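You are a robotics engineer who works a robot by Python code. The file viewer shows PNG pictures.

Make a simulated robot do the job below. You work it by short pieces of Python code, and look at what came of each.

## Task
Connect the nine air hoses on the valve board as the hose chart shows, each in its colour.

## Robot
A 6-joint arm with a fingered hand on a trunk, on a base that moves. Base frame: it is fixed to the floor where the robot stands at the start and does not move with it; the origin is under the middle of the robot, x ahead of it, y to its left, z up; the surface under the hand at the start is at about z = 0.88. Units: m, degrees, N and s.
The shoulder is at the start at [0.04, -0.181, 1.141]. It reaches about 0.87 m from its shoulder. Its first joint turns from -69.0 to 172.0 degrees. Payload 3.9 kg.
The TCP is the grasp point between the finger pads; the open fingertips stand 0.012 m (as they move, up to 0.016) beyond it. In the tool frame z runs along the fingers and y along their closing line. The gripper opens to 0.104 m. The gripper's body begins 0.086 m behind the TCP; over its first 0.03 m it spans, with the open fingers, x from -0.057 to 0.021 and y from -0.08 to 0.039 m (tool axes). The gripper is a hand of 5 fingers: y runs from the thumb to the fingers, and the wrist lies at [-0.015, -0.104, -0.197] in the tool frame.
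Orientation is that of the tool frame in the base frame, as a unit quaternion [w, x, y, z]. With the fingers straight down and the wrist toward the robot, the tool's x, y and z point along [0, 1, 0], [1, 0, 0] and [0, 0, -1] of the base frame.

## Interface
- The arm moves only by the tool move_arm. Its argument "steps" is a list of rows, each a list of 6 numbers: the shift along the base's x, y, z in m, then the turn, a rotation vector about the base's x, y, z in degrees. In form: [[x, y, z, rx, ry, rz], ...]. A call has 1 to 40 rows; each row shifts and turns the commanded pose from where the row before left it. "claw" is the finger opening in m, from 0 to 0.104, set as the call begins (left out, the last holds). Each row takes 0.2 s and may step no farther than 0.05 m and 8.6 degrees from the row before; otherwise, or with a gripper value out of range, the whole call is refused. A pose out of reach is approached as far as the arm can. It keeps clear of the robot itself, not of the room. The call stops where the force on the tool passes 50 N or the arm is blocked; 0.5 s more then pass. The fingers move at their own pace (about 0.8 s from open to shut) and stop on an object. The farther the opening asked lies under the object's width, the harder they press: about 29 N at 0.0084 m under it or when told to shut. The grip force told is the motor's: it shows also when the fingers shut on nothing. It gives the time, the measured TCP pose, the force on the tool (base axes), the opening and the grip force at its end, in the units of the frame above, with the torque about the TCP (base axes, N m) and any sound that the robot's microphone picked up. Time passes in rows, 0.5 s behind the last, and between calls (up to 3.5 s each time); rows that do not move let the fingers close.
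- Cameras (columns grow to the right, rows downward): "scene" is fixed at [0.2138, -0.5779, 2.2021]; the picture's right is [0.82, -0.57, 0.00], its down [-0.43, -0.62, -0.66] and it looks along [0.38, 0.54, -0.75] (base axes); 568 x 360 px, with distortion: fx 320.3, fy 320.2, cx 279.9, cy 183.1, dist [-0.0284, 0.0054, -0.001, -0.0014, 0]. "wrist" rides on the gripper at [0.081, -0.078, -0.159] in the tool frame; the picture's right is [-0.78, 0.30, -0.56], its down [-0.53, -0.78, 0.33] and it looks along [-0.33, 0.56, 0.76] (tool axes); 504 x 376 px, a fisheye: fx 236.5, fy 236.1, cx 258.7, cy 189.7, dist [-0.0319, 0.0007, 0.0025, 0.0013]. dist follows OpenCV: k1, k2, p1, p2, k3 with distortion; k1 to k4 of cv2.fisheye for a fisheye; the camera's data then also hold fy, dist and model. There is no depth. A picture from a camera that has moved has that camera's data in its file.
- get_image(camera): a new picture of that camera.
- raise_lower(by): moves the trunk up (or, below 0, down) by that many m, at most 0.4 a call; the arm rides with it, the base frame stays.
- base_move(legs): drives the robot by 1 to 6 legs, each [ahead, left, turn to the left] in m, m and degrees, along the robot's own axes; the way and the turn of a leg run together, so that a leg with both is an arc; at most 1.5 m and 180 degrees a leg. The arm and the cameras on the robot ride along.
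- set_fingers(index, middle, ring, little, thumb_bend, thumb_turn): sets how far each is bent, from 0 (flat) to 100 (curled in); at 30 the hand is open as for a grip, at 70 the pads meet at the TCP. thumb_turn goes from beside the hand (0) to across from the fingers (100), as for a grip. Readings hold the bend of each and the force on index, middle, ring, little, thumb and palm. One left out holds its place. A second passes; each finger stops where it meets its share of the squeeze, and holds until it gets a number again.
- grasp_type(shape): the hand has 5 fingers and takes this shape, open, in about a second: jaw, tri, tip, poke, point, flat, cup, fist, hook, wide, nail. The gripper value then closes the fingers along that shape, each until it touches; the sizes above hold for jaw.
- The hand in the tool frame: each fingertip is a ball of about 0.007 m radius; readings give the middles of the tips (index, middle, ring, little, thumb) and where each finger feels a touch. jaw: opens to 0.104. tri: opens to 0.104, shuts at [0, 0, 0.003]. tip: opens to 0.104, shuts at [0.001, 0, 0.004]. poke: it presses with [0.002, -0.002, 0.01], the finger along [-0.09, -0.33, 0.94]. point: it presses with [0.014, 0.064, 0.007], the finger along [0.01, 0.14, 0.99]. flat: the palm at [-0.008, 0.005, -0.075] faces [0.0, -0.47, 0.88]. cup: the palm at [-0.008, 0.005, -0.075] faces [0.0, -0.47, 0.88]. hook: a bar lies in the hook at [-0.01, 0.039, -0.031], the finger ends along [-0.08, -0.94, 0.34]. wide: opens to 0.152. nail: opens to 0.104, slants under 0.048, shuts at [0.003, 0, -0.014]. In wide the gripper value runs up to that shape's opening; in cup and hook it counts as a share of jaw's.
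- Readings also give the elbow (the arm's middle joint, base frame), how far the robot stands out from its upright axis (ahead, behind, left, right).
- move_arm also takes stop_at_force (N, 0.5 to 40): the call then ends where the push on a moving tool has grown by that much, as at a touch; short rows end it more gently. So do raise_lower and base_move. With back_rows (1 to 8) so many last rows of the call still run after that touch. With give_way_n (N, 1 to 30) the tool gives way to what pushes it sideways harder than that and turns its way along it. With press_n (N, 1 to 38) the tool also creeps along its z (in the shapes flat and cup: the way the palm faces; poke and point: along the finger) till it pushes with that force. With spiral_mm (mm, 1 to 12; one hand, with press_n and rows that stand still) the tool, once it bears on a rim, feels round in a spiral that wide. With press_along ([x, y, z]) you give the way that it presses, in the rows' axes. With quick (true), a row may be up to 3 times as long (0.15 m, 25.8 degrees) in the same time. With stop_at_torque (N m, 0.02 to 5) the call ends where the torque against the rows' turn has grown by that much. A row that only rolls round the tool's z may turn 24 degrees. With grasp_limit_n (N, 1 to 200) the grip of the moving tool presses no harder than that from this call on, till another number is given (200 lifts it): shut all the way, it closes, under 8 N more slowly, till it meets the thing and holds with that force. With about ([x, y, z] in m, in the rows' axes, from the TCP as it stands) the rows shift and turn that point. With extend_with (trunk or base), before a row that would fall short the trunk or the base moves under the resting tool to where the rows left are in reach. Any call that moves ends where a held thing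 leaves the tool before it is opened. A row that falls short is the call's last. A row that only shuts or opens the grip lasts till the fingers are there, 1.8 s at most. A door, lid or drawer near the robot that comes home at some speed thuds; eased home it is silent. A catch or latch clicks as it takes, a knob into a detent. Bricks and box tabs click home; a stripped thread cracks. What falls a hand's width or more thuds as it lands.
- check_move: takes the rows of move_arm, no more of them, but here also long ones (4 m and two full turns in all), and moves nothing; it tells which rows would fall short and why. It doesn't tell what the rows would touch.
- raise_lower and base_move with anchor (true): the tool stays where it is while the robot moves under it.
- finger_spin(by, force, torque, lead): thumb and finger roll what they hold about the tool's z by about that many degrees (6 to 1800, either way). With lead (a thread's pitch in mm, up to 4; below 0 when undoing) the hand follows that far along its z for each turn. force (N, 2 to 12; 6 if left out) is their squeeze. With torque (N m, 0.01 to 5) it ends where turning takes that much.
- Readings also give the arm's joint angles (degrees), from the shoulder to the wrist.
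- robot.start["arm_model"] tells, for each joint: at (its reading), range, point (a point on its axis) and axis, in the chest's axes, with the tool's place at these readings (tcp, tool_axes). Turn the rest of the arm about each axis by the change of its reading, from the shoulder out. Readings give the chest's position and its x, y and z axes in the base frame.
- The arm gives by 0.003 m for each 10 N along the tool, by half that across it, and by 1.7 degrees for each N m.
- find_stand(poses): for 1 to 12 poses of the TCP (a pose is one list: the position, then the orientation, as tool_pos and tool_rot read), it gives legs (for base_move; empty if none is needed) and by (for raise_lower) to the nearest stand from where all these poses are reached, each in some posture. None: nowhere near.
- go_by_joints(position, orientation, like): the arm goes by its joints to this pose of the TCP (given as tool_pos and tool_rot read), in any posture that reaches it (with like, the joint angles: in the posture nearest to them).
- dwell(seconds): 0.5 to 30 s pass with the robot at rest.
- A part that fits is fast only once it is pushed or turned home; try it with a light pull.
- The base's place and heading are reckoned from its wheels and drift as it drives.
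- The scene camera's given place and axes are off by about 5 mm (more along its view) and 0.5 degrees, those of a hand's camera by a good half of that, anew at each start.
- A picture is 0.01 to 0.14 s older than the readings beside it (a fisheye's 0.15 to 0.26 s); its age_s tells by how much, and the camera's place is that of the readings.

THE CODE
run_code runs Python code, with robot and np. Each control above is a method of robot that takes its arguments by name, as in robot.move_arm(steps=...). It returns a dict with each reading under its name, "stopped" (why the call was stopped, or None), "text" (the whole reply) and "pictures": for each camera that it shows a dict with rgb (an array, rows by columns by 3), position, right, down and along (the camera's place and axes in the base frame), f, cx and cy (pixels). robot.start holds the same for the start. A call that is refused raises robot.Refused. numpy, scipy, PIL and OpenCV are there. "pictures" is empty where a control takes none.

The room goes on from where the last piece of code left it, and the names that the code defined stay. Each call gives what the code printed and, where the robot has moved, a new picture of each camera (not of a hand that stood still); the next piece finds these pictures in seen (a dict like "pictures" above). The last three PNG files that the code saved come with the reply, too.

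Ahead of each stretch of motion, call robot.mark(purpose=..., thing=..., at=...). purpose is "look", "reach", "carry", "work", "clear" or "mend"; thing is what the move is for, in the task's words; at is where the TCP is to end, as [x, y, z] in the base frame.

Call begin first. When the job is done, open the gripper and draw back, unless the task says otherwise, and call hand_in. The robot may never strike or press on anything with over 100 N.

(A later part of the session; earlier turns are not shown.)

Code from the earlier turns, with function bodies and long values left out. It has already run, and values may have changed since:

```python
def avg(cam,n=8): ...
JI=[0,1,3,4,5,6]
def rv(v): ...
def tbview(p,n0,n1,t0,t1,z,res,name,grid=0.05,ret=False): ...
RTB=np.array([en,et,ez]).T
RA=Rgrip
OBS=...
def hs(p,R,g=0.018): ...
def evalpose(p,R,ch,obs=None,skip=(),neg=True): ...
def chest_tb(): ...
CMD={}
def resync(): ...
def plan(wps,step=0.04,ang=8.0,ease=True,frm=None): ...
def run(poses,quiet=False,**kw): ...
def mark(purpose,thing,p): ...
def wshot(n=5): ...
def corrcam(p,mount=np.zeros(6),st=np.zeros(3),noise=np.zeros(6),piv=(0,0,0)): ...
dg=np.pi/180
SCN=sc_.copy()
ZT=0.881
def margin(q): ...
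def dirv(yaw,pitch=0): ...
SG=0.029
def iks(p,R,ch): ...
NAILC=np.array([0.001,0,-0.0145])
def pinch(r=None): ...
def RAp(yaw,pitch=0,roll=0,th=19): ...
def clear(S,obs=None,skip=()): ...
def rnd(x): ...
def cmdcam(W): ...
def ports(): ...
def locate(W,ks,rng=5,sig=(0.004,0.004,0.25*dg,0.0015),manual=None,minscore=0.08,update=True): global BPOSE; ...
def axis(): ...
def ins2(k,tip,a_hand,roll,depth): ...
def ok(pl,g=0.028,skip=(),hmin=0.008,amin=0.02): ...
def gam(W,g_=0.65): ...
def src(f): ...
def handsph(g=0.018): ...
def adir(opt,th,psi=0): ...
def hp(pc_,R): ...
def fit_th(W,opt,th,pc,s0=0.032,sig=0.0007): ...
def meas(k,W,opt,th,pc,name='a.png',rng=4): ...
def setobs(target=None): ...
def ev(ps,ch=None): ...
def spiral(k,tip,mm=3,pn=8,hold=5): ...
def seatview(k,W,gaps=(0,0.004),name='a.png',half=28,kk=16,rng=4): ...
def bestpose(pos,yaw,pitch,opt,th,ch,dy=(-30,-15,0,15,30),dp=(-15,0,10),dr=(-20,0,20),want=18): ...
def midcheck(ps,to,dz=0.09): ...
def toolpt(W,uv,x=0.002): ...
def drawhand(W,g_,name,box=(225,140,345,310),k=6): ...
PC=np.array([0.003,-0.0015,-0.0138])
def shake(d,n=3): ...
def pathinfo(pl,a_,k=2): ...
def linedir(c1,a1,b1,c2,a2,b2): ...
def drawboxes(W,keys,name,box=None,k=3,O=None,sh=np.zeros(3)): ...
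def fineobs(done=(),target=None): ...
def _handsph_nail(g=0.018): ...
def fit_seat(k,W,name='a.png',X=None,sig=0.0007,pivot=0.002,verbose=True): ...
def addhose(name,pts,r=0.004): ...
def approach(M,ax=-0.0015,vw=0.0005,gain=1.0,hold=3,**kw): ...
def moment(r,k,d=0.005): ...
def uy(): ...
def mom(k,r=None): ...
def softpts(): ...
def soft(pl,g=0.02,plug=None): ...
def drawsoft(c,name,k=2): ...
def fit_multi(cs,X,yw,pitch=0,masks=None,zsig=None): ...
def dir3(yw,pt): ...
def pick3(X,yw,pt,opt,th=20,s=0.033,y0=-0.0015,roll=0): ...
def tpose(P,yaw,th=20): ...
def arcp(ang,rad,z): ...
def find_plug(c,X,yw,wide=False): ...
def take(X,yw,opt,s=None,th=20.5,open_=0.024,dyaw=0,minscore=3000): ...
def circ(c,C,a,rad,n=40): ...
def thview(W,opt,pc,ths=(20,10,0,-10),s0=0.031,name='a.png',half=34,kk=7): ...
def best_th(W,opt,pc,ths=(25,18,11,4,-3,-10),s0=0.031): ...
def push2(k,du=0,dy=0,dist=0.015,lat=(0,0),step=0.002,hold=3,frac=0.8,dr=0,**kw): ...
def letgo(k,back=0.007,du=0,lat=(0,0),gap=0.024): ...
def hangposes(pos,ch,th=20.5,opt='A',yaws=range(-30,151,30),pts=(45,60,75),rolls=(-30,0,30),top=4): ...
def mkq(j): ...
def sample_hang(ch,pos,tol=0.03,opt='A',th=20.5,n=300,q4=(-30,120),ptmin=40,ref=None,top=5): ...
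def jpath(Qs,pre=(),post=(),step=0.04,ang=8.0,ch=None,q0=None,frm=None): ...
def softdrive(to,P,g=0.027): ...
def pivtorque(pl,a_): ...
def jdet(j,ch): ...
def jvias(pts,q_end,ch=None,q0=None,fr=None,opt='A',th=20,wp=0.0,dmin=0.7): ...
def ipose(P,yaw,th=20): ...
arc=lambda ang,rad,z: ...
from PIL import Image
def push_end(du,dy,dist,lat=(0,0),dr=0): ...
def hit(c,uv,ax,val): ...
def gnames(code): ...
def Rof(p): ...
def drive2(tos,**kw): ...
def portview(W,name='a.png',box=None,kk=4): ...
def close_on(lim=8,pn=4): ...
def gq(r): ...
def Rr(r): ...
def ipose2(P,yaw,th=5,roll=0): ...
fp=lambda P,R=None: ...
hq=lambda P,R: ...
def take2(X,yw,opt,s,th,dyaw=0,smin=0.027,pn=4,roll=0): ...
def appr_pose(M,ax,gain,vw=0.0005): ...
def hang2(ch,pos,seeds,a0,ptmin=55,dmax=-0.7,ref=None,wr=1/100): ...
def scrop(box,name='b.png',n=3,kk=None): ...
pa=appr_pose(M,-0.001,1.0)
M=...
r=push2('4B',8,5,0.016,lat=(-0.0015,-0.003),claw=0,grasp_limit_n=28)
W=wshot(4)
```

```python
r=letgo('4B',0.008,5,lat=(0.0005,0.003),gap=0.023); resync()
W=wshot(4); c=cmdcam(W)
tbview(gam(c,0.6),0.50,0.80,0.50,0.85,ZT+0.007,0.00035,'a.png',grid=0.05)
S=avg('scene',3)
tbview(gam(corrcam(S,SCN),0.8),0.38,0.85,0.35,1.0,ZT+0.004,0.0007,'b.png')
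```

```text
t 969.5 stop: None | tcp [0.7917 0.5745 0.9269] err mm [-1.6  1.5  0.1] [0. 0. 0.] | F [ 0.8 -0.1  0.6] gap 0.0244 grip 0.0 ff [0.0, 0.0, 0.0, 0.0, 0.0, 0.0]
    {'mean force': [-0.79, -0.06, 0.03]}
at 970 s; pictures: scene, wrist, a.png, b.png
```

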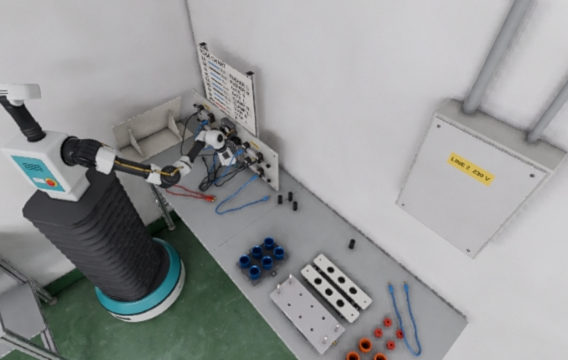

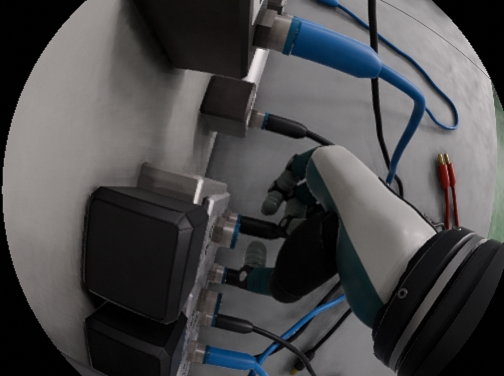

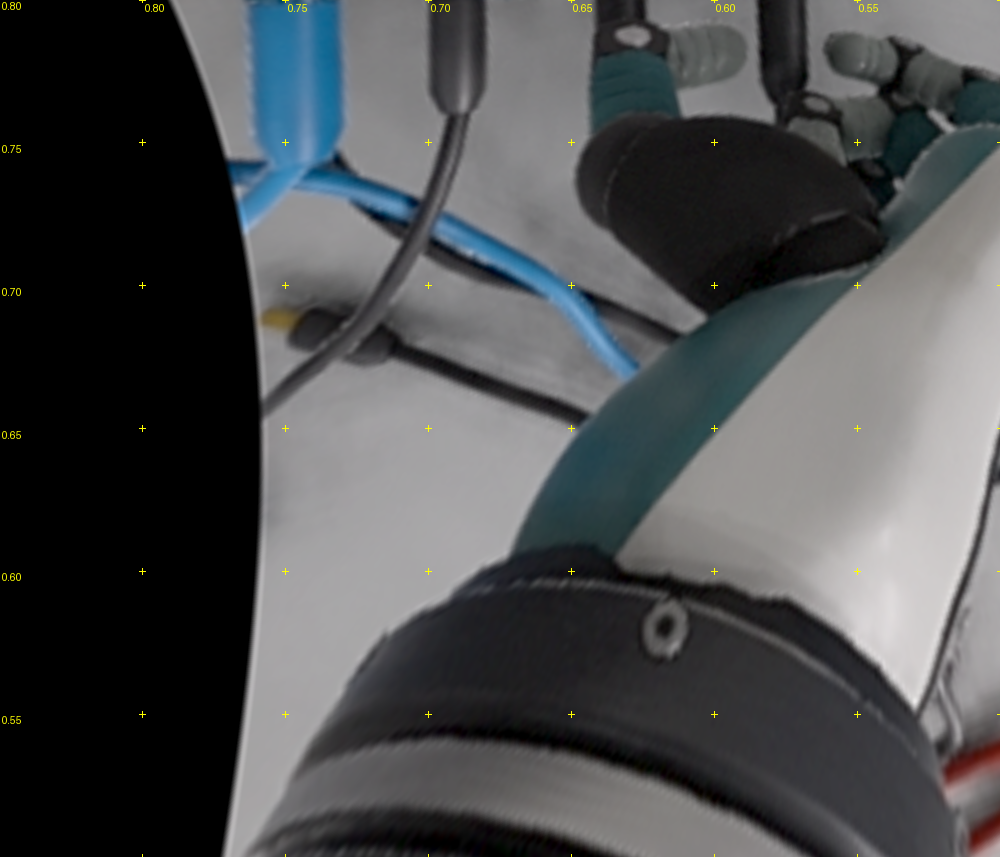

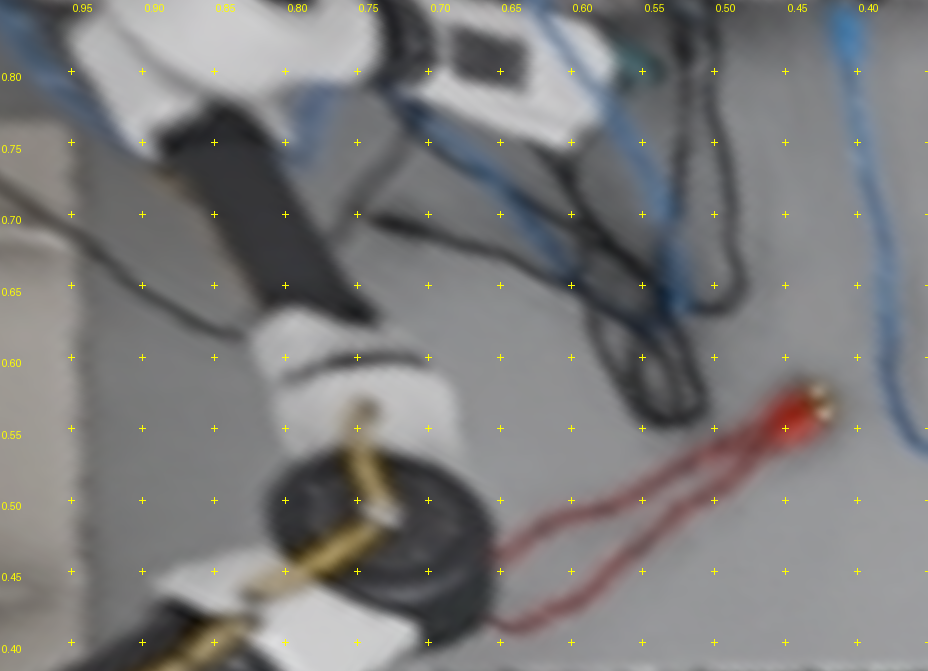

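```python
X,yw,sc=find_plug(c,np.array([0.683,0.733,ZT+0.007]),74,wide=True)
ch=chest_tb()
for h,back in ((0,0),(0.008,0.05),(0.05,0.06)):
  for roll in (0,10,20):
    R=RA(yw,24,roll); p=X+dirv(yw)*(SG-0.034-back)+[0,0,h]-R@NAILC
    e=evalpose(p,R,ch); print(h,back,roll,e[0][JI].round(0),round(e[1]),rnd(e[3]),rnd(clear(hs(p,R,0.024),skip=('table',))))
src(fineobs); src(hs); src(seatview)
```

```text
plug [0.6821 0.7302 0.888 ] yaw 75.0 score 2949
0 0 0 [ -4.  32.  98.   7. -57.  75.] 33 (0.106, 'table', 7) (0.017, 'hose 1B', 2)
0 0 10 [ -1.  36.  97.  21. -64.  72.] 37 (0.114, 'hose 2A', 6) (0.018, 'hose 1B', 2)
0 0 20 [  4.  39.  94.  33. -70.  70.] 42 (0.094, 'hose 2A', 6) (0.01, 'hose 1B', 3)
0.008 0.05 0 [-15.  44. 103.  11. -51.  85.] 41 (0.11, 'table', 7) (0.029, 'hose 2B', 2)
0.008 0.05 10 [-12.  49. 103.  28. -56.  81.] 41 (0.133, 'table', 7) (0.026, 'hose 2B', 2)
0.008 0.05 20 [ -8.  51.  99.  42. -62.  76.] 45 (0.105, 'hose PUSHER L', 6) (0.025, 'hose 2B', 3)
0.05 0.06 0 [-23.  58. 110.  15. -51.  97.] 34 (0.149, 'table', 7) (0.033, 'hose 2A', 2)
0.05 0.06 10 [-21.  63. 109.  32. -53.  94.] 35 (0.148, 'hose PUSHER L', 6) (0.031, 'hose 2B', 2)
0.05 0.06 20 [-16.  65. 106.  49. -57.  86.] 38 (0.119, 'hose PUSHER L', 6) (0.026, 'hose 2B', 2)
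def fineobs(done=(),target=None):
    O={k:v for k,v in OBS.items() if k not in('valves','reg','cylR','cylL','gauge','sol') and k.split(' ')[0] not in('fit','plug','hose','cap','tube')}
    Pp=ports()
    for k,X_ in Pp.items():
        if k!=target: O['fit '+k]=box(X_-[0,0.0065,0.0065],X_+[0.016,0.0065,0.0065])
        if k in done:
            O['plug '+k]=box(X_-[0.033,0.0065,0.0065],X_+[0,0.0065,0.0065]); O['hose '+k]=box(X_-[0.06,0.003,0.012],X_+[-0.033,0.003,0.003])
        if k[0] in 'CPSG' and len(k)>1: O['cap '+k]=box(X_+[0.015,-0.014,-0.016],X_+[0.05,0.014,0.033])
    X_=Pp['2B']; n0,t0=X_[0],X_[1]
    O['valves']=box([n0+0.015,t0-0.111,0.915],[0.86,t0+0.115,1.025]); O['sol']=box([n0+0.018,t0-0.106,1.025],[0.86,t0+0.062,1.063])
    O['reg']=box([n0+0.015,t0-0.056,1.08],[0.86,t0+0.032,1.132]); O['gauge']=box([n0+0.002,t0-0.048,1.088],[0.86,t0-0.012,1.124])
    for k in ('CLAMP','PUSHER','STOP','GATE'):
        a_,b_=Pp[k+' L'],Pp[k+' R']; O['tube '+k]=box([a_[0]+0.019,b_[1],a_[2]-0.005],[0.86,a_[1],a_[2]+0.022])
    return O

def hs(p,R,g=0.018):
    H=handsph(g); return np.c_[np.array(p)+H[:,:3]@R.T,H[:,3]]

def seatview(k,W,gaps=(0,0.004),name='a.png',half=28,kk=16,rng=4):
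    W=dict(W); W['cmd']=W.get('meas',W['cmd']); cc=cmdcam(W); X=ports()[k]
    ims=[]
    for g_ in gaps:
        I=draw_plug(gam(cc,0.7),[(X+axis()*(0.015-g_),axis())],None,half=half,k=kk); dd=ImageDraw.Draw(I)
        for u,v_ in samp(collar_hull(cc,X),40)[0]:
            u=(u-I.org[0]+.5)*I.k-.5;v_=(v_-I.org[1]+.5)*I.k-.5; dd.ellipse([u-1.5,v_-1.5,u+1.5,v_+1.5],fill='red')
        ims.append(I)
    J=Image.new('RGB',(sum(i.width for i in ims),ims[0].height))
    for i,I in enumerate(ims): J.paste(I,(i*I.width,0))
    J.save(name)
at 970 s; pictures: none, as the robot has not moved
```

```python
Rc=CMD['R']; pc0=CMD['p']
pre=[(pc0-Rc[:,2]*0.022-axis()*0.008,Rc),(pc0-Rc[:,2]*0.045-axis()*0.035,Rc)]
Rh=RA(75,24,0); ph=np.array([0.648,0.690,0.925])-Rh@NAILC
mid=hp([0.685,0.635,0.985],RAp(35,0,12,24))
pl=jpath([mid,(ph,Rh)],pre=pre,step=0.03,ang=7.5); g_=ok(pl,0.024,skip=('table',),hmin=0.003); pathinfo(pl,adir('A',24),2)
print(g_)
```

```text
rows 15 ikerr 0.000 jump 12 margin (18, 2, [-9, 71, 96, 53, -78, 154]) arm (0.074, 'hose PUSHER L', 6, 0) hand (0.01, 'plug 4B', 4, 0) end [-18, 47, 111, 11, -57, 90]
[0.778 0.561 0.952] yaw -4 pitch -4 | [0.733 0.55  0.975] yaw -2 pitch -3 | [0.716 0.585 0.98 ] yaw 11 pitch -1 | [0.699 0.619 0.988] yaw 24 pitch 1 | [0.683 0.635 0.982] yaw 37 pitch -1 | [0.671 0.649 0.959] yaw 51 pitch -2 | [0.659 0.674 0.939] yaw 65 pitch -2 | [0.647 0.692 0.925] yaw 75 pitch -0 | [0.647 0.692 0.925] yaw 75 pitch -0 | 
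True
at 970 s; pictures: scene, wrist
```

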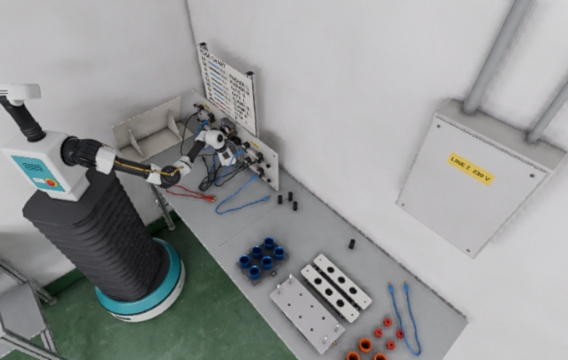

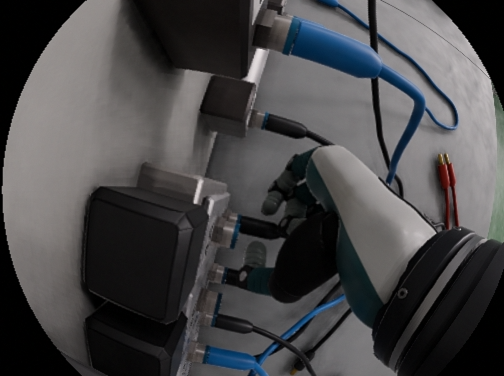

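```python
mark('reach','black hose plug for STOP L',ph)
r=run(pl,hold=1)
W=wshot(5); c=cmdcam(W); X,yw,sc=find_plug(c,X,yw,wide=True)
tbview(gam(c,0.6),0.55,0.82,0.60,1.0,ZT+0.007,0.0004,'a.png',grid=0.05); print((c['position']@RTB).round(3))
S=avg('scene',3)
tbview(gam(corrcam(S,SCN),0.8),0.38,0.85,0.35,1.0,ZT+0.004,0.0007,'b.png')
```

```text
t 973.9 stop: None | tcp [0.651  0.6934 0.9116] err mm [ 1.7 -1.4  0.3] [0.4 0.1 0.3] | F [ 0.   1.  -0.3] gap 0.0236 grip 0.0 ff [0.0, 0.1, 0.0, 0.0, 0.0, 0.0]
plug [0.6907 0.7259 0.888 ] yaw 71.4 score 4312
[0.578 0.722 1.088]
at 974 s; pictures: scene, wrist, a.png, b.png
```

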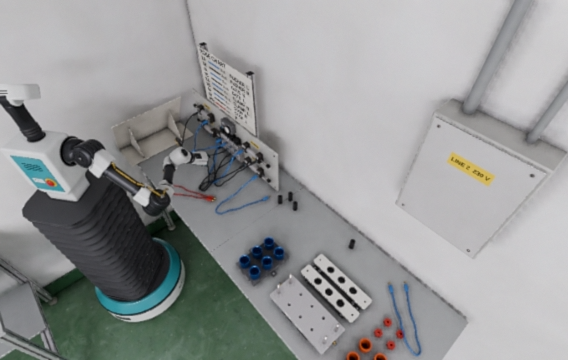

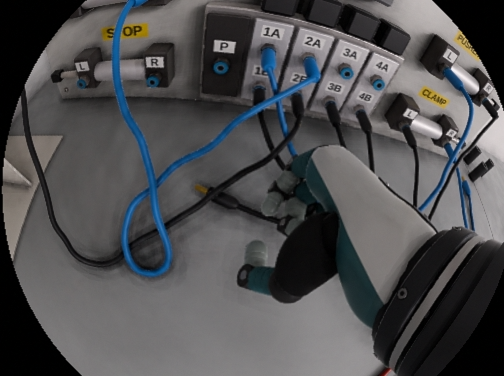

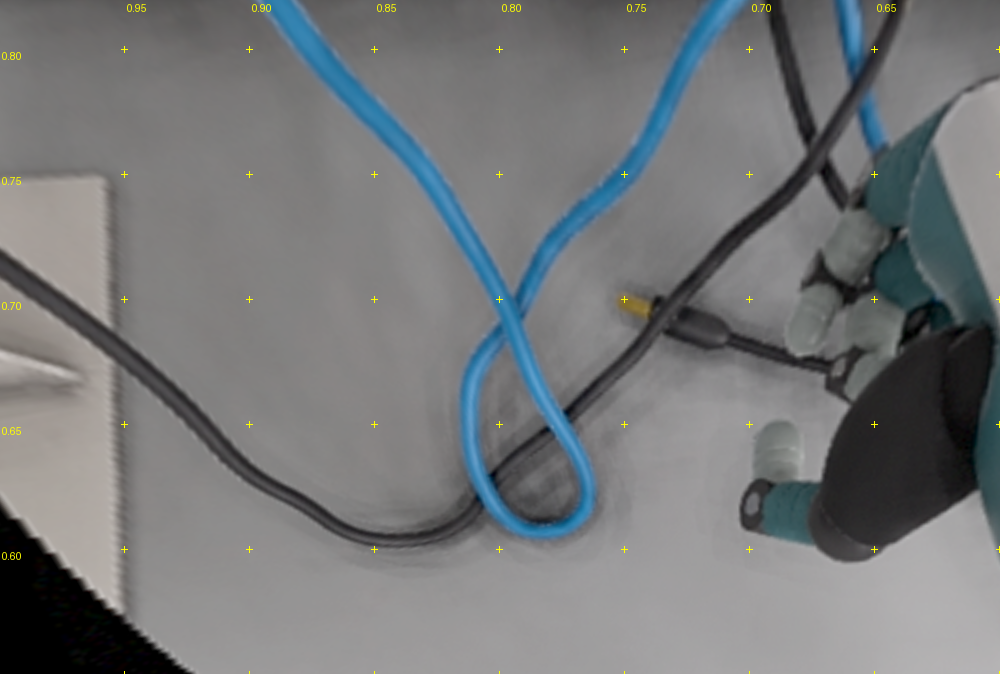

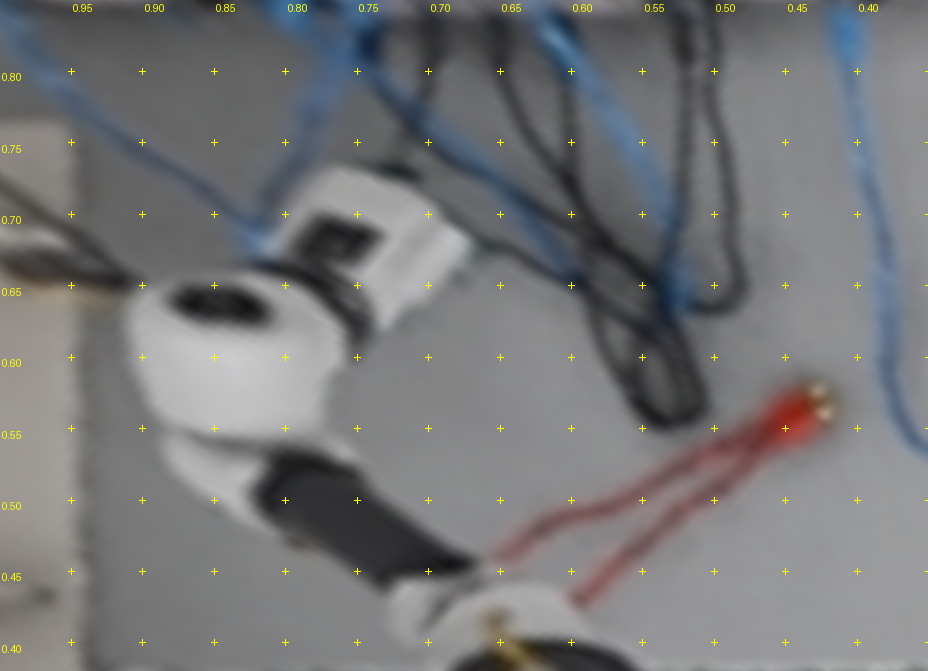

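```python
R=RA(yw,24,0); off=NAILC+[0,-0.0015,0]
Pf=X+dirv(yw)*(SG-0.0345)
wps=[(np.array([0.667,0.692,0.907])-R@off,R),(Pf-dirv(yw)*0.016+[-0.001,0,0.009]-R@off,R),(Pf+[0,0,0.003]-R@off,R)]
pl=plan(wps,step=0.012)
if ok(pl,0.024,skip=('table',),hmin=0.003):
    mark('reach','black hose plug for STOP L',wps[-1][0])
    r=run(pl,hold=1)
    W=wshot(5); c=cmdcam(W); X2,yw2,sc=find_plug(c,X,yw)
    Pn=CMD['p']+CMD['R']@off; print('s %.4f lat %.4f'%(SG-(Pn-X2)@dirv(yw2),(Pn-X2)@dirv(yw2+90)))
    Image.fromarray(np.clip(gam(W,0.6)['rgb'],0,255).astype(np.uint8)).crop((170,120,340,310)).resize((850,950),Image.LANCZOS).save('a.png')
```

```text
rows 7 ikerr 0.000 jump 2 margin (33, 6, [-3, 32, 97, 6, -58, 78]) arm (0.132, 'hose 2A', 6, 6) hand (0.008, 'hose 1B', 2, 6) end [-3, 32, 97, 6, -58, 78]
t 975.8 stop: None | tcp [0.6941 0.7246 0.8772] err mm [ 2.1 -0.4 -0.1] [ 0.4 -0.  -0.1] | F [-2.2 -1.3  0.1] gap 0.0222 grip 0.1 ff [0.0, 0.0, 0.0, 0.0, 0.0, 0.0]
plug [0.6914 0.7255 0.888 ] yaw 73.1 score 5061
s 0.0342 lat 0.0003
at 976 s; pictures: scene, wrist, a.png
```

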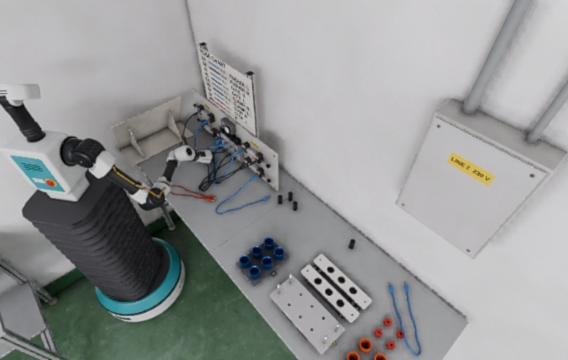

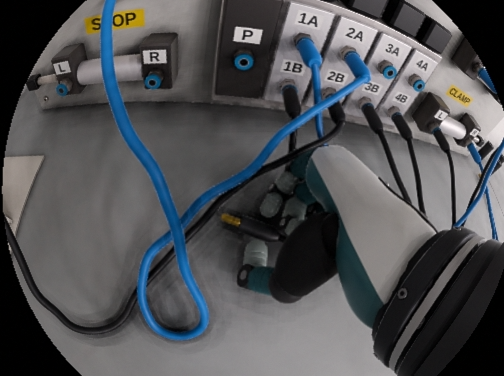

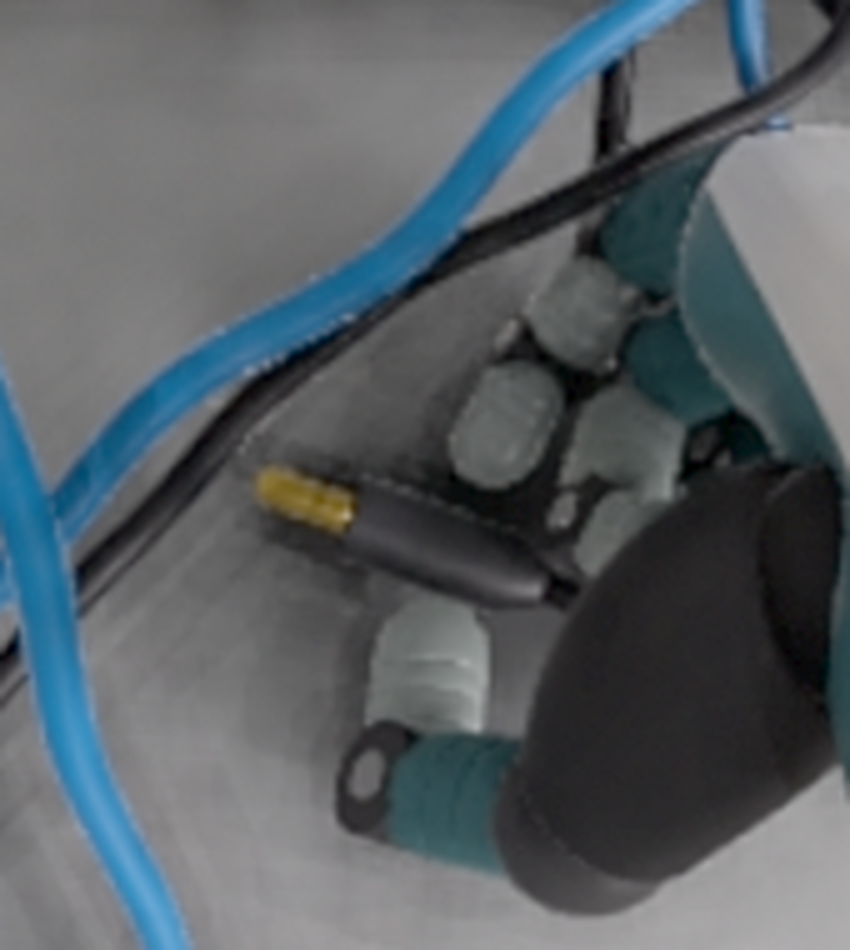

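```python
r=close_on(pn=5)
if r: print(gq(r))
W=wshot(5); c=locate(W,['STOP L','STOP R','P','3A','4A'],rng=6)
portview(W,'a.png',box=(20,20,300,160))
print({k:v.round(3) for k,v in ports().items() if k[0] in 'SG'})
```

```text
t 977.2 stop: None | tcp [0.6938 0.7249 0.8745] err mm None None | F [-1.5 -1.3  4.4] gap 0.0237 grip 0.1 ff [0.6, 0.0, 0.0, 0.1, 1.6, 0.0]
    {'mean force': [-0.91, -1.52, 2.07], 'touch': [[-0.0016, 0.0155, -0.0082], None, None, None, [-0.0021, -0.0218, -0.008]]}
pinch z 0.8881
t 978.9 stop: None | tcp [0.6942 0.7248 0.874 ] err mm [ 0.4 -0.1 -0.5] [ 0.  -0.   0.1] | F [-1.5  0.2  5. ] gap 0.0076 grip 8.3 ff [10.8, 0.1, 0.0, 0.1, 9.9, 0.0]
    {'mean force': [-0.36, -0.8, 4.55], 'touch': [[0.002, 0.0068, -0.0129], None, None, None, [0.0017, -0.0091, -0.0144]]}
978.9 gap 7.6 F 10.8 | tipz -13.5 -15.7 touchz -12.9 -14.4 dy 15.9 tips dy 21.3
board [ 8.0550e-01  6.5730e-01  1.5552e+00 -3.0000e-04] shift mm [ 0.6 -1.6  0.4] res px {'STOP L': 1.0, 'STOP R': 0.2, 'P': 1.2, '3A': 0.3, '4A': 0.5}
(20, 20, 300, 160) 3
{'STOP R': array([0.801, 0.826, 0.938]), 'STOP L': array([0.798, 0.936, 0.938]), 'GATE R': array([0.801, 0.826, 1.048]), 'GATE L': array([0.798, 0.936, 1.048])}
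at 979 s; pictures: scene, wrist, a.png
```

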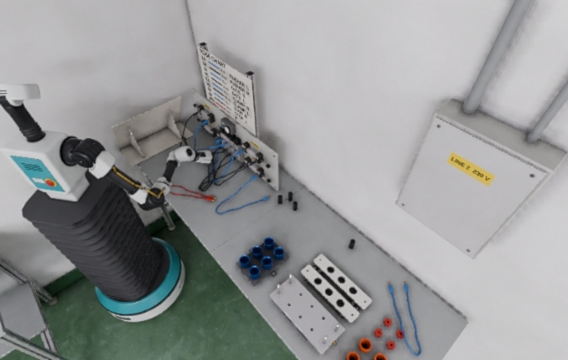

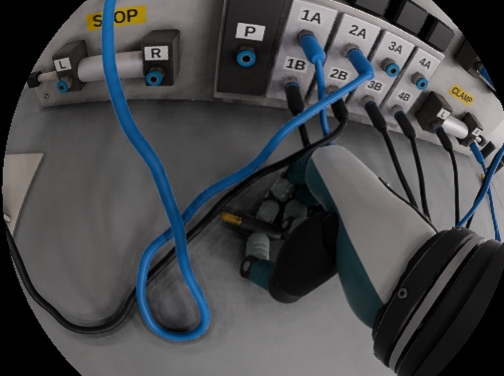

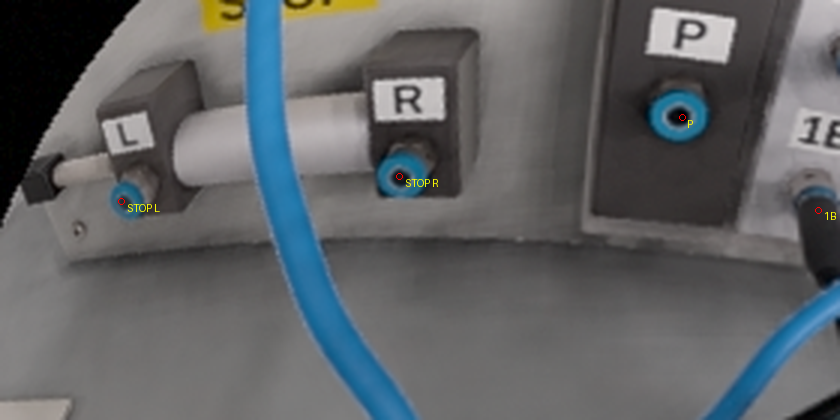

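```python
setobs('STOP L')
for roll in (20,30,40,45,50,55,60,65,70):
    out=[]
    for th,d in ((24,-0.001),(24,0.018),(18,0.018),(12,0.018)):
        a_=adir('A',th); p,R=ins2('STOP L',NAILC+a_*0.034,a_,roll,d); out.append(rnd(clear(hs(p,R,0.008))))
    print(roll,out)
a_=adir('A',22); tip=NAILC+a_*0.034
ch=chest_tb()
for roll in (50,55,60):
    for d in (-0.06,-0.02,0.018):
        e=evalpose(*ins2('STOP L',tip,a_,roll,d),ch); print(roll,d,None if e is None else (e[0][JI].round(0),round(e[1]),rnd(e[3])))
print(handsph(0.008).round(3))
```

```text
20 [(-0.032, 'cardface', 19), (-0.033, 'cardface', 19), (-0.034, 'cardface', 19), (-0.036, 'cardface', 19)]
30 [(-0.005, 'cardface', 19), (-0.016, 'hose GATE L', 18), (-0.02, 'hose GATE L', 18), (-0.018, 'hose GATE L', 18)]
40 [(0.002, 'hose GATE L', 7), (-0.008, 'hose GATE L', 18), (-0.009, 'hose GATE L', 18), (-0.006, 'hose GATE L', 18)]
45 [(0.007, 'hose GATE L', 7), (-0.0, 'hose GATE L', 18), (-0.0, 'hose GATE L', 18), (0.003, 'hose GATE L', 18)]
50 [(0.013, 'hose GATE L', 7), (0.008, 'hose GATE L', 18), (0.009, 'hose GATE L', 18), (0.005, 'board', 20)]
55 [(0.019, 'hose GATE L', 7), (0.009, 'cap GATE R', 20), (0.001, 'cap GATE R', 20), (-0.0, 'cap GATE R', 20)]
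60 [(0.018, 'hose GATE R', 18), (0.002, 'cap GATE R', 20), (-0.008, 'cap GATE R', 20), (-0.01, 'cap GATE R', 20)]
65 [(0.01, 'plug GATE R', 20), (-0.003, 'cap GATE R', 20), (-0.018, 'cap GATE R', 20), (-0.02, 'cap GATE R', 20)]
70 [(0.006, 'plug GATE R', 20), (-0.007, 'hose GATE R', 18), (-0.019, 'hose GATE R', 18), (-0.026, 'hose GATE R', 18)]
50 -0.06 (array([ 34.,   6.,  75.,   4., -88., 142.]), 21, (0.04, 'cardface', 7))
50 -0.02 (array([ 41.,   8.,  62.,   5., -82., 140.]), 26, (0.038, 'cardface', 7))
50 0.018 (array([ 50.,  10.,  46.,   6., -75., 137.]), 32, (0.031, 'hose GATE R', 6))
55 -0.06 (array([ 31.,   8.,  78.,   9., -86., 143.]), 22, (0.057, 'cardface', 7))
55 -0.02 (array([ 39.,  10.,  65.,  11., -81., 140.]), 27, (0.04, 'hose GATE R', 6))
55 0.018 (array([ 47.,  11.,  50.,  12., -74., 137.]), 32, (0.021, 'hose GATE R', 6))
60 -0.06 (array([ 29.,  10.,  80.,  15., -83., 144.]), 24, (0.063, 'hose GATE R', 6))
60 -0.02 (array([ 36.,  12.,  68.,  17., -78., 141.]), 28, (0.033, 'hose GATE R', 6))
60 0.018 (array([ 45.,  13.,  53.,  18., -72., 137.]), 33, (0.013, 'hose GATE R', 6))
[[ 0.002  0.011 -0.014  0.007]
 [ 0.002  0.026 -0.019  0.008]
 [ 0.005  0.04  -0.042  0.01 ]
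 [ 0.008  0.027 -0.08   0.014]
 [ 0.002 -0.012 -0.016  0.008]
 [ 0.002 -0.033 -0.022  0.009]
 [ 0.    -0.043 -0.06   0.016]
 [ 0.    -0.04  -0.09   0.022]
 [-0.011  0.03  -0.032  0.009]
 [-0.028  0.023 -0.04   0.009]
 [-0.045  0.022 -0.052  0.009]
 [-0.01   0.004 -0.033  0.008]
 [-0.026  0.004 -0.039  0.008]
 [-0.042  0.005 -0.046  0.008]
 [-0.042  0.018 -0.088  0.016]
 [-0.017  0.02  -0.085  0.02 ]
 [-0.035 -0.02  -0.105  0.023]
 [ 0.    -0.02  -0.105  0.023]
 [-0.015 -0.06  -0.14   0.04 ]
 [-0.015 -0.104 -0.197  0.052]
 [ 0.083 -0.082 -0.168  0.022]]
at 979 s; pictures: none, as the robot has not moved
```

```python
a_=adir('A',24); tip=NAILC+a_*0.034
Rc=CMD['R']
pre=[(CMD['p']+[-0.004,-0.006,0.010],Rc),(CMD['p']+[-0.030,-0.022,0.024],Rc)]
ch=chest_tb()
cand=[([0.625,0.73,0.955],65,0,8),([0.635,0.80,0.975],48,0,22),([0.675,0.865,0.965],28,0,36),([0.712,0.908,0.948],12,0,46)]
for P,y_,pi_,ro in cand:
    w=hp(P,RAp(y_,pi_,ro,24)); print(P,[(q[JI].round(0).tolist(),round(margin(q))) for q in iks(*w,ch) if q[5]<0])
pe=ins2('STOP L',tip,a_,50,-0.03); print([(q[JI].round(0).tolist(),round(margin(q))) for q in iks(*pe,ch) if q[5]<0], (pe[0]+pe[1]@PC).round(3))
```

```text
[0.625, 0.73, 0.955] [([-8.0, 38.0, 118.0, 12.0, -79.0, 91.0], 26)]
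[0.635, 0.8, 0.975] [([12.0, 21.0, 110.0, 7.0, -100.0, 96.0], 15)]
[0.675, 0.865, 0.965] [([25.0, 13.0, 92.0, 6.0, -99.0, 115.0], 16)]
[0.712, 0.908, 0.948] [([32.0, 10.0, 78.0, 7.0, -90.0, 131.0], 25)]
[([38.0, 7.0, 67.0, 3.0, -83.0, 142.0], 24)] [0.736 0.935 0.94 ]
at 979 s; pictures: none, as the robot has not moved
```

```python
wv=[hp(P,RAp(y_,pi_,ro,24)) for P,y_,pi_,ro in cand]
pl=jpath(wv,pre=pre,step=0.025,ang=7)
if ok(pl,0.008,skip=('table',),hmin=0.003):
    mark('carry','black hose to STOP L',pe[0])
    r=run(plan(pre,step=0.012,ease=False)); print(gq(r))
    if not r['stopped'] and gq(r) and r['finger_gap']>0.0065:
        pl=jpath(wv,step=0.025,ang=7)
        r=run(pl,hold=1,claw=0,grasp_limit_n=16); print(gq(r))
        W=wshot(5); th=best_th(W,'A',pinch(),ths=(30,24,18,12,6),s0=0.034)
        Image.fromarray(np.clip(gam(W,0.6)['rgb'],0,255).astype(np.uint8)).crop((170,150,340,310)).resize((1020,960),Image.LANCZOS).save('a.png')
        S=avg('scene',3); tbview(gam(corrcam(S,SCN),0.8),0.38,0.85,0.35,1.0,ZT+0.004,0.0007,'b.png')
```

```text
rows 17 ikerr 0.000 jump 8 margin (15, 9, [13, 20, 109, 7, -100, 97]) arm (0.065, 'cardface', 7, 16) hand (0.012, 'hose 1B', 2, 0) end [32, 10, 78, 7, -90, 131]
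t 980.2 stop: None | tcp [0.6632 0.7022 0.8958] err mm [-1.1 -0.6 -2.2] [-0.1  0.1 -0.1] | F [-0.2  0.1  0.3] gap 0.0073 grip 3.6 ff [4.8, 0.0, 0.0, 0.1, 4.8, 0.1]
    {'touch': [[0.0032, 0.0054, -0.0131], None, None, None, [0.0028, -0.0088, -0.0151]]}
980.2 gap 7.3 F 4.8 | tipz -13.1 -15.2 touchz -13.1 -15.1 dy 14.2 tips dy 23.7
t 984.5 stop: None | tcp [0.7126 0.9185 0.9341] err mm [-0.4  1.1 -3.2] [ 0.4  0.3 -0. ] | F [-1.  -0.9  0.3] gap 0.0058 grip 7.2 ff [8.2, 0.0, 0.0, 0.0, 8.4, 0.0]
    {'touch': [[0.0035, 0.0048, -0.0127], None, None, None, [0.003, -0.008, -0.0148]]}
984.5 gap 5.8 F 8.2 | tipz -12.9 -14.4 touchz -12.7 -14.8 dy 12.8 tips dy 22.0
  th 30 psi -4.6 off [ 0.6 -0.7] s 31.1 score 6093 tip [29.7 -4.7  2.2]
  th 24 psi -7.0 off [ 0.5 -0.8] s 31.2 score 6337 tip [31.2 -6.2 -0.7]
  th 18 psi -9.7 off [ 0.5 -0.7] s 30.7 score 6482 tip [31.8 -7.5 -3.9]
  th 12 psi -11.8 off [ 0.4 -1. ] s 31.0 score 6556 tip [32.6 -8.9 -7.1]
  th 6 psi -14.2 off [ 0.3 -0.9] s 31.7 score 6490 tip [ 33.5 -10.3 -10.3]
theta 12.5
at 991 s; pictures: scene, wrist, a.png, b.png
```

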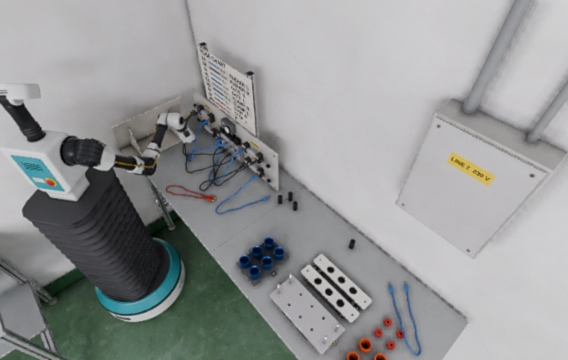

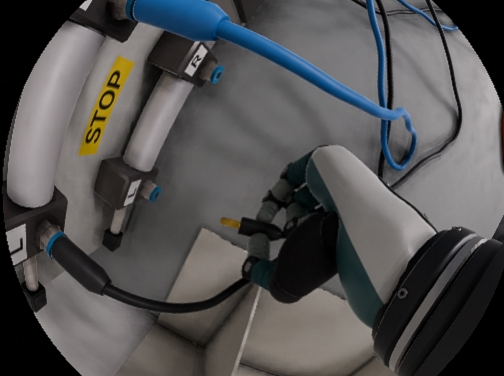

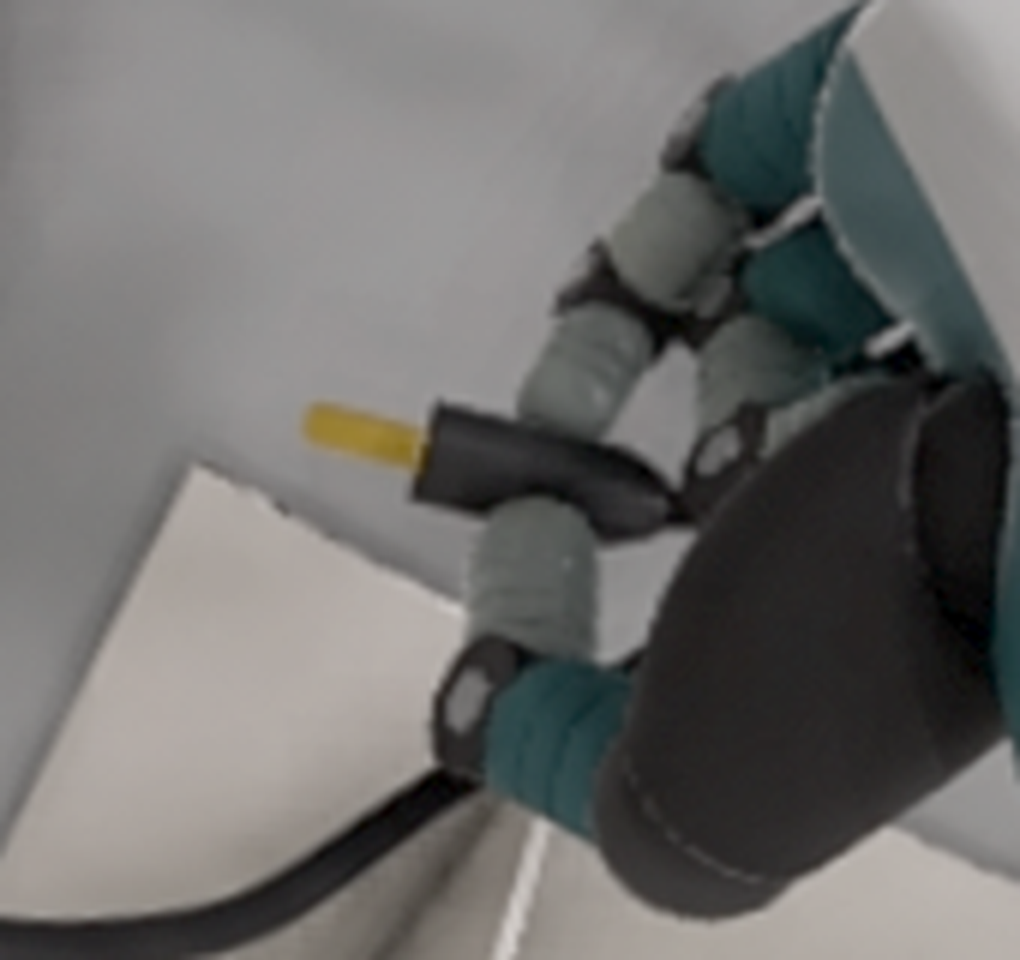

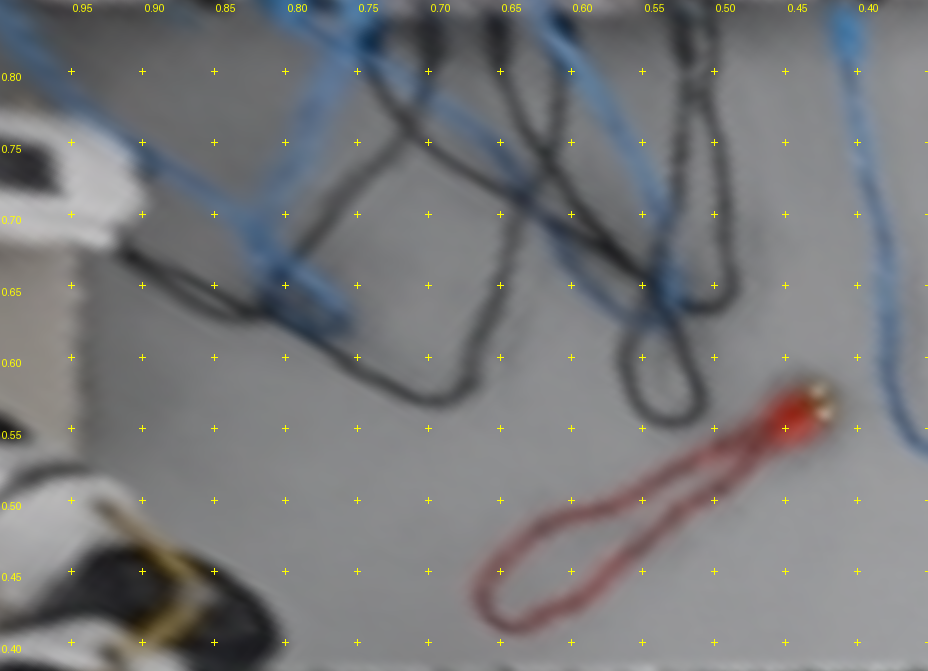

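```python
c=locate(W,['STOP L','STOP R'],rng=6,sig=(0.004,0.004,0.2*dg,0.0015)); setobs('STOP L')
tip,a_=fit_th(W,'A',16,pinch(),0.031)
for roll in (46,48,50,52,54): print(roll,[rnd(clear(hs(*ins2('STOP L',tip,a_,roll,d),0.008))) for d in (-0.012,0.018)])
pe=ins2('STOP L',tip,a_,50,-0.012)
pl=plan([pe],step=0.014,ang=6)
if ok(pl,0.008,hmin=0.004,amin=0.015):
    r=run(pl,hold=1); print(gq(r))
    W=wshot(5); c=locate(W,['STOP L','STOP R'],rng=4,sig=(0.003,0.003,0.2*dg,0.001))
    th=best_th(W,'A',pinch(),ths=(24,18,12,6),s0=0.031); M=meas('STOP L',W,'A',th+3,pinch())
```

```text
board [8.0610e-01 6.5700e-01 1.4404e+00 1.1000e-03] shift mm [ 0.6 -0.3  1.4] res px {'STOP L': 0.2, 'STOP R': 0.1}
  th 16 psi -10.8 off [ 0.6 -0.8] s 30.7 score 6563 tip [31.9 -8.1 -4.9]
46 [(0.007, 'cap GATE R', 20), (0.001, 'board', 20)]
48 [(0.002, 'cap GATE R', 20), (0.0, 'cap GATE R', 20)]
50 [(-0.002, 'cap GATE R', 20), (-0.004, 'cap GATE R', 20)]
52 [(-0.005, 'cap GATE R', 20), (-0.008, 'cap GATE R', 20)]
54 [(-0.008, 'cap GATE R', 20), (-0.012, 'cap GATE R', 20)]
rows 5 ikerr 0.000 jump 8 margin (25, 0, [35, 11, 74, 8, -90, 133]) arm (0.031, 'hose GATE R', 6, 4) hand (-0.002, 'cap GATE R', 20, 4) end [50, 12, 48, 16, -86, 140]
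NOT OK ['every row is in reach']
at 995 s; pictures: scene, wrist
```

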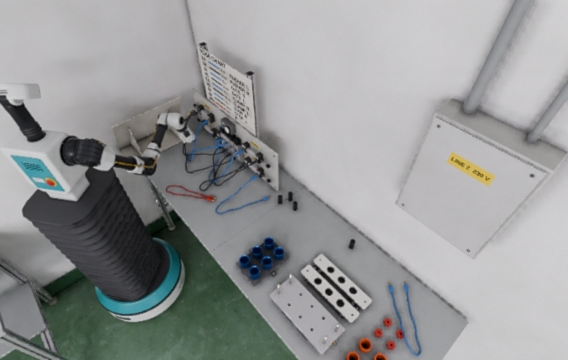

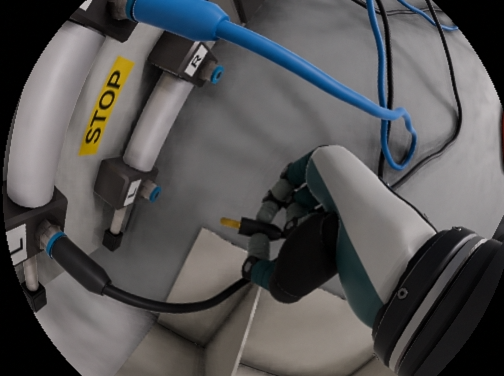

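```python
def pushpose(k,tip,a_,roll,du,dy,depth):
    p,R=ins2(k,tip,a_,roll,depth); pc=pinch(); P0=p+R@pc; A_=axis()
    y_=R[:,1]-A_*(A_@R[:,1]); y_/=np.linalg.norm(y_); u0,y0=uy(); u_=np.cross(A_,y_)*np.sign(np.cross(A_,y0)@u0)
    R2=rv(u_*du+y_*dy)@R; return P0-R2@pc,R2
best=[]
for roll in range(36,50,2):
    cl=[clear(hs(*x,0.008)) for x in (ins2('STOP L',tip,a_,roll,-0.012),ins2('STOP L',tip,a_,roll,0.010),pushpose('STOP L',tip,a_,roll,8,5,0.022))]
    best.append((min(x[0] for x in cl),roll)); print(roll,[rnd(x) for x in cl])
roll=max(best)[1]
pe=ins2('STOP L',tip,a_,roll,-0.012)
pl=plan([pe],step=0.014,ang=6)
if max(best)[0]>0.003 and ok(pl,0.008,hmin=0.004,amin=0.015):
    r=run(pl,hold=1); print(gq(r))
    W=wshot(5); c=locate(W,['STOP L','STOP R'],rng=4,sig=(0.003,0.003,0.2*dg,0.001))
    th=best_th(W,'A',pinch(),ths=(24,18,12,6),s0=0.031); M=meas('STOP L',W,'A',th+3,pinch())
```

```text
36 [(-0.003, 'hose GATE L', 18), (-0.011, 'hose GATE L', 18), (-0.015, 'hose GATE L', 18)]
38 [(-0.001, 'hose GATE L', 18), (-0.008, 'hose GATE L', 18), (-0.013, 'hose GATE L', 18)]
40 [(0.002, 'hose GATE L', 18), (-0.005, 'hose GATE L', 18), (-0.01, 'plug GATE L', 18)]
42 [(0.005, 'hose GATE L', 18), (-0.002, 'hose GATE L', 18), (-0.008, 'plug GATE L', 18)]
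44 [(0.008, 'hose GATE L', 7), (0.002, 'hose GATE L', 18), (-0.005, 'plug GATE L', 18)]
46 [(0.007, 'cap GATE R', 20), (0.006, 'hose GATE L', 18), (-0.001, 'plug GATE L', 18)]
48 [(0.002, 'cap GATE R', 20), (0.0, 'cap GATE R', 20), (-0.004, 'cap GATE R', 20)]
at 995 s; pictures: none, as the robot has not moved
```

```python
for roll in (45,46,47):
  for du,dy in ((0,0),(0,6),(0,11),(4,6),(4,11),(8,5),(8,11)):
    p,R=pushpose('STOP L',tip,a_,roll,du,dy,0.018); H=hs(p,R,0.008)
    print(roll,du,dy,rnd(clear(H[[20]])),rnd(clear(H[[18,19]])),rnd(clear(H[:18])))
print(OBS['cap GATE R'],OBS['plug GATE L'])
```

```text
45 0 0 (0.001, 'board', 0) (0.004, 'plug GATE L', 0) (0.009, 'hose GATE L', 7)
45 0 6 (0.009, 'cap GATE R', 0) (-0.0, 'hose GATE L', 0) (0.008, 'hose GATE L', 7)
45 0 11 (0.012, 'cap GATE R', 0) (-0.002, 'hose GATE L', 0) (0.008, 'hose GATE L', 7)
45 4 6 (0.006, 'cap GATE R', 0) (-0.002, 'hose GATE L', 0) (0.007, 'hose GATE L', 7)
45 4 11 (0.008, 'cap GATE R', 0) (-0.005, 'hose GATE L', 0) (0.006, 'hose GATE L', 7)
45 8 5 (0.003, 'cap GATE R', 0) (-0.002, 'hose GATE L', 0) (0.006, 'hose GATE L', 7)
45 8 11 (0.005, 'cap GATE R', 0) (-0.007, 'hose GATE L', 0) (0.005, 'hose GATE L', 7)
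46 0 0 (0.001, 'board', 0) (0.005, 'plug GATE L', 0) (0.01, 'hose GATE L', 7)
46 0 6 (0.006, 'cap GATE R', 0) (0.001, 'hose GATE L', 0) (0.009, 'hose GATE L', 7)
46 0 11 (0.01, 'cap GATE R', 0) (-0.001, 'hose GATE L', 0) (0.009, 'hose GATE L', 7)
46 4 6 (0.004, 'cap GATE R', 0) (0.0, 'hose GATE L', 0) (0.008, 'hose GATE L', 7)
46 4 11 (0.006, 'cap GATE R', 0) (-0.003, 'hose GATE L', 0) (0.008, 'hose GATE L', 7)
46 8 5 (0.0, 'cap GATE R', 0) (0.0, 'hose GATE L', 0) (0.007, 'hose GATE L', 7)
46 8 11 (0.003, 'cap GATE R', 0) (-0.005, 'hose GATE L', 0) (0.006, 'hose GATE L', 7)
47 0 0 (0.0, 'board', 0) (0.007, 'plug GATE L', 0) (0.011, 'hose GATE L', 7)
47 0 6 (0.004, 'cap GATE R', 0) (0.003, 'hose GATE L', 0) (0.011, 'hose GATE L', 7)
47 0 11 (0.008, 'cap GATE R', 0) (0.001, 'hose GATE L', 0) (0.011, 'hose GATE L', 7)
47 4 6 (0.001, 'cap GATE R', 0) (0.002, 'hose GATE L', 0) (0.009, 'hose GATE L', 7)
47 4 11 (0.004, 'cap GATE R', 0) (-0.001, 'hose GATE L', 0) (0.009, 'hose GATE L', 7)
47 8 5 (-0.002, 'cap GATE R', 0) (0.002, 'hose GATE L', 0) (0.009, 'hose GATE L', 7)
47 8 11 (0.001, 'cap GATE R', 0) (-0.003, 'hose GATE L', 0) (0.008, 'hose GATE L', 7)
(array([0.83472799, 0.82599605, 1.05805329]), array([0.0175, 0.014 , 0.0245]), array([[1., 0., 0.],
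       [0., 1., 0.],
       [0., 0., 1.]])) (array([0.78296286, 0.93596129, 1.04955329]), array([0.0165, 0.0065, 0.0065]), array([[1., 0., 0.],
       [0., 1., 0.],
       [0., 0., 1.]]))
at 995 s; pictures: none, as the robot has not moved
```

```python
pe=ins2('STOP L',tip,a_,46,-0.012)
pl=plan([pe],step=0.014,ang=6)
if ok(pl,0.008,hmin=0.004,amin=0.015):
    r=run(pl,hold=1); print(gq(r))
    W=wshot(5); c=locate(W,['STOP L','STOP R'],rng=4,sig=(0.003,0.003,0.2*dg,0.001)); setobs('STOP L')
    th=best_th(W,'A',pinch(),ths=(24,18,12,6),s0=0.031); M=meas('STOP L',W,'A',th+3,pinch())
    pa=appr_pose(M,-0.001,1.0); print(rnd(clear(hs(*pa,0.008))))
```

```text
rows 5 ikerr 0.000 jump 9 margin (25, 1, [39, 10, 67, 9, -90, 135]) arm (0.031, 'cardface', 7, 4) hand (0.007, 'cap GATE R', 20, 4) end [52, 10, 44, 12, -87, 140]
t 1001.1 stop: None | tcp [0.7568 0.9432 0.927 ] err mm [-0.1 -0.4 -2.1] [0.5 0.3 0.1] | F [-0.2 -0.7 -0.6] gap 0.0059 grip 7.2 ff [8.3, 0.0, 0.1, 0.1, 8.3, 0.0]
    {'touch': [[0.0029, 0.005, -0.0127], None, None, None, [0.0022, -0.0074, -0.0138]]}
1001.1 gap 5.9 F 8.3 | tipz -12.9 -14.4 touchz -12.7 -13.8 dy 12.4 tips dy 22.0
board [ 8.0580e-01  6.5840e-01  1.1919e+00 -1.0000e-04] shift mm [-0.3  1.4 -1.2] res px {'STOP L': 0.2, 'STOP R': 0.2}
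  th 24 psi -7.3 off [ 0.5 -1.1] s 31.7 score 6412 tip [30.9 -6.3 -0.1]
  th 18 psi -10.2 off [ 0.5 -0.9] s 31.3 score 6508 tip [31.5 -7.6 -3.3]
  th 12 psi -12.7 off [ 0.3 -1.1] s 31.5 score 6481 tip [32.3 -9.2 -6.6]
  th 6 psi -14.6 off [ 0.5 -1.1] s 32.2 score 6427 tip [ 33.2 -10.4  -9.5]
theta 14.7
  th 17.69959097638253 psi -10.4 off [ 0.8 -0.8] s 31.2 score 6494 tip [31.4 -7.6 -3.2]
  collar 0.23 shift [ 0.2 -0.  -0. ] | tip-mouth ax -13.3 lat -0.9 view 0.7 l [-0.02  0.89  0.45] v [-0.01  0.45 -0.89] plug dir [ 0.999  0.043 -0.026]
(0.006, 'cap GATE R', 20)
at 1001 s; pictures: scene, wrist, a.png
```

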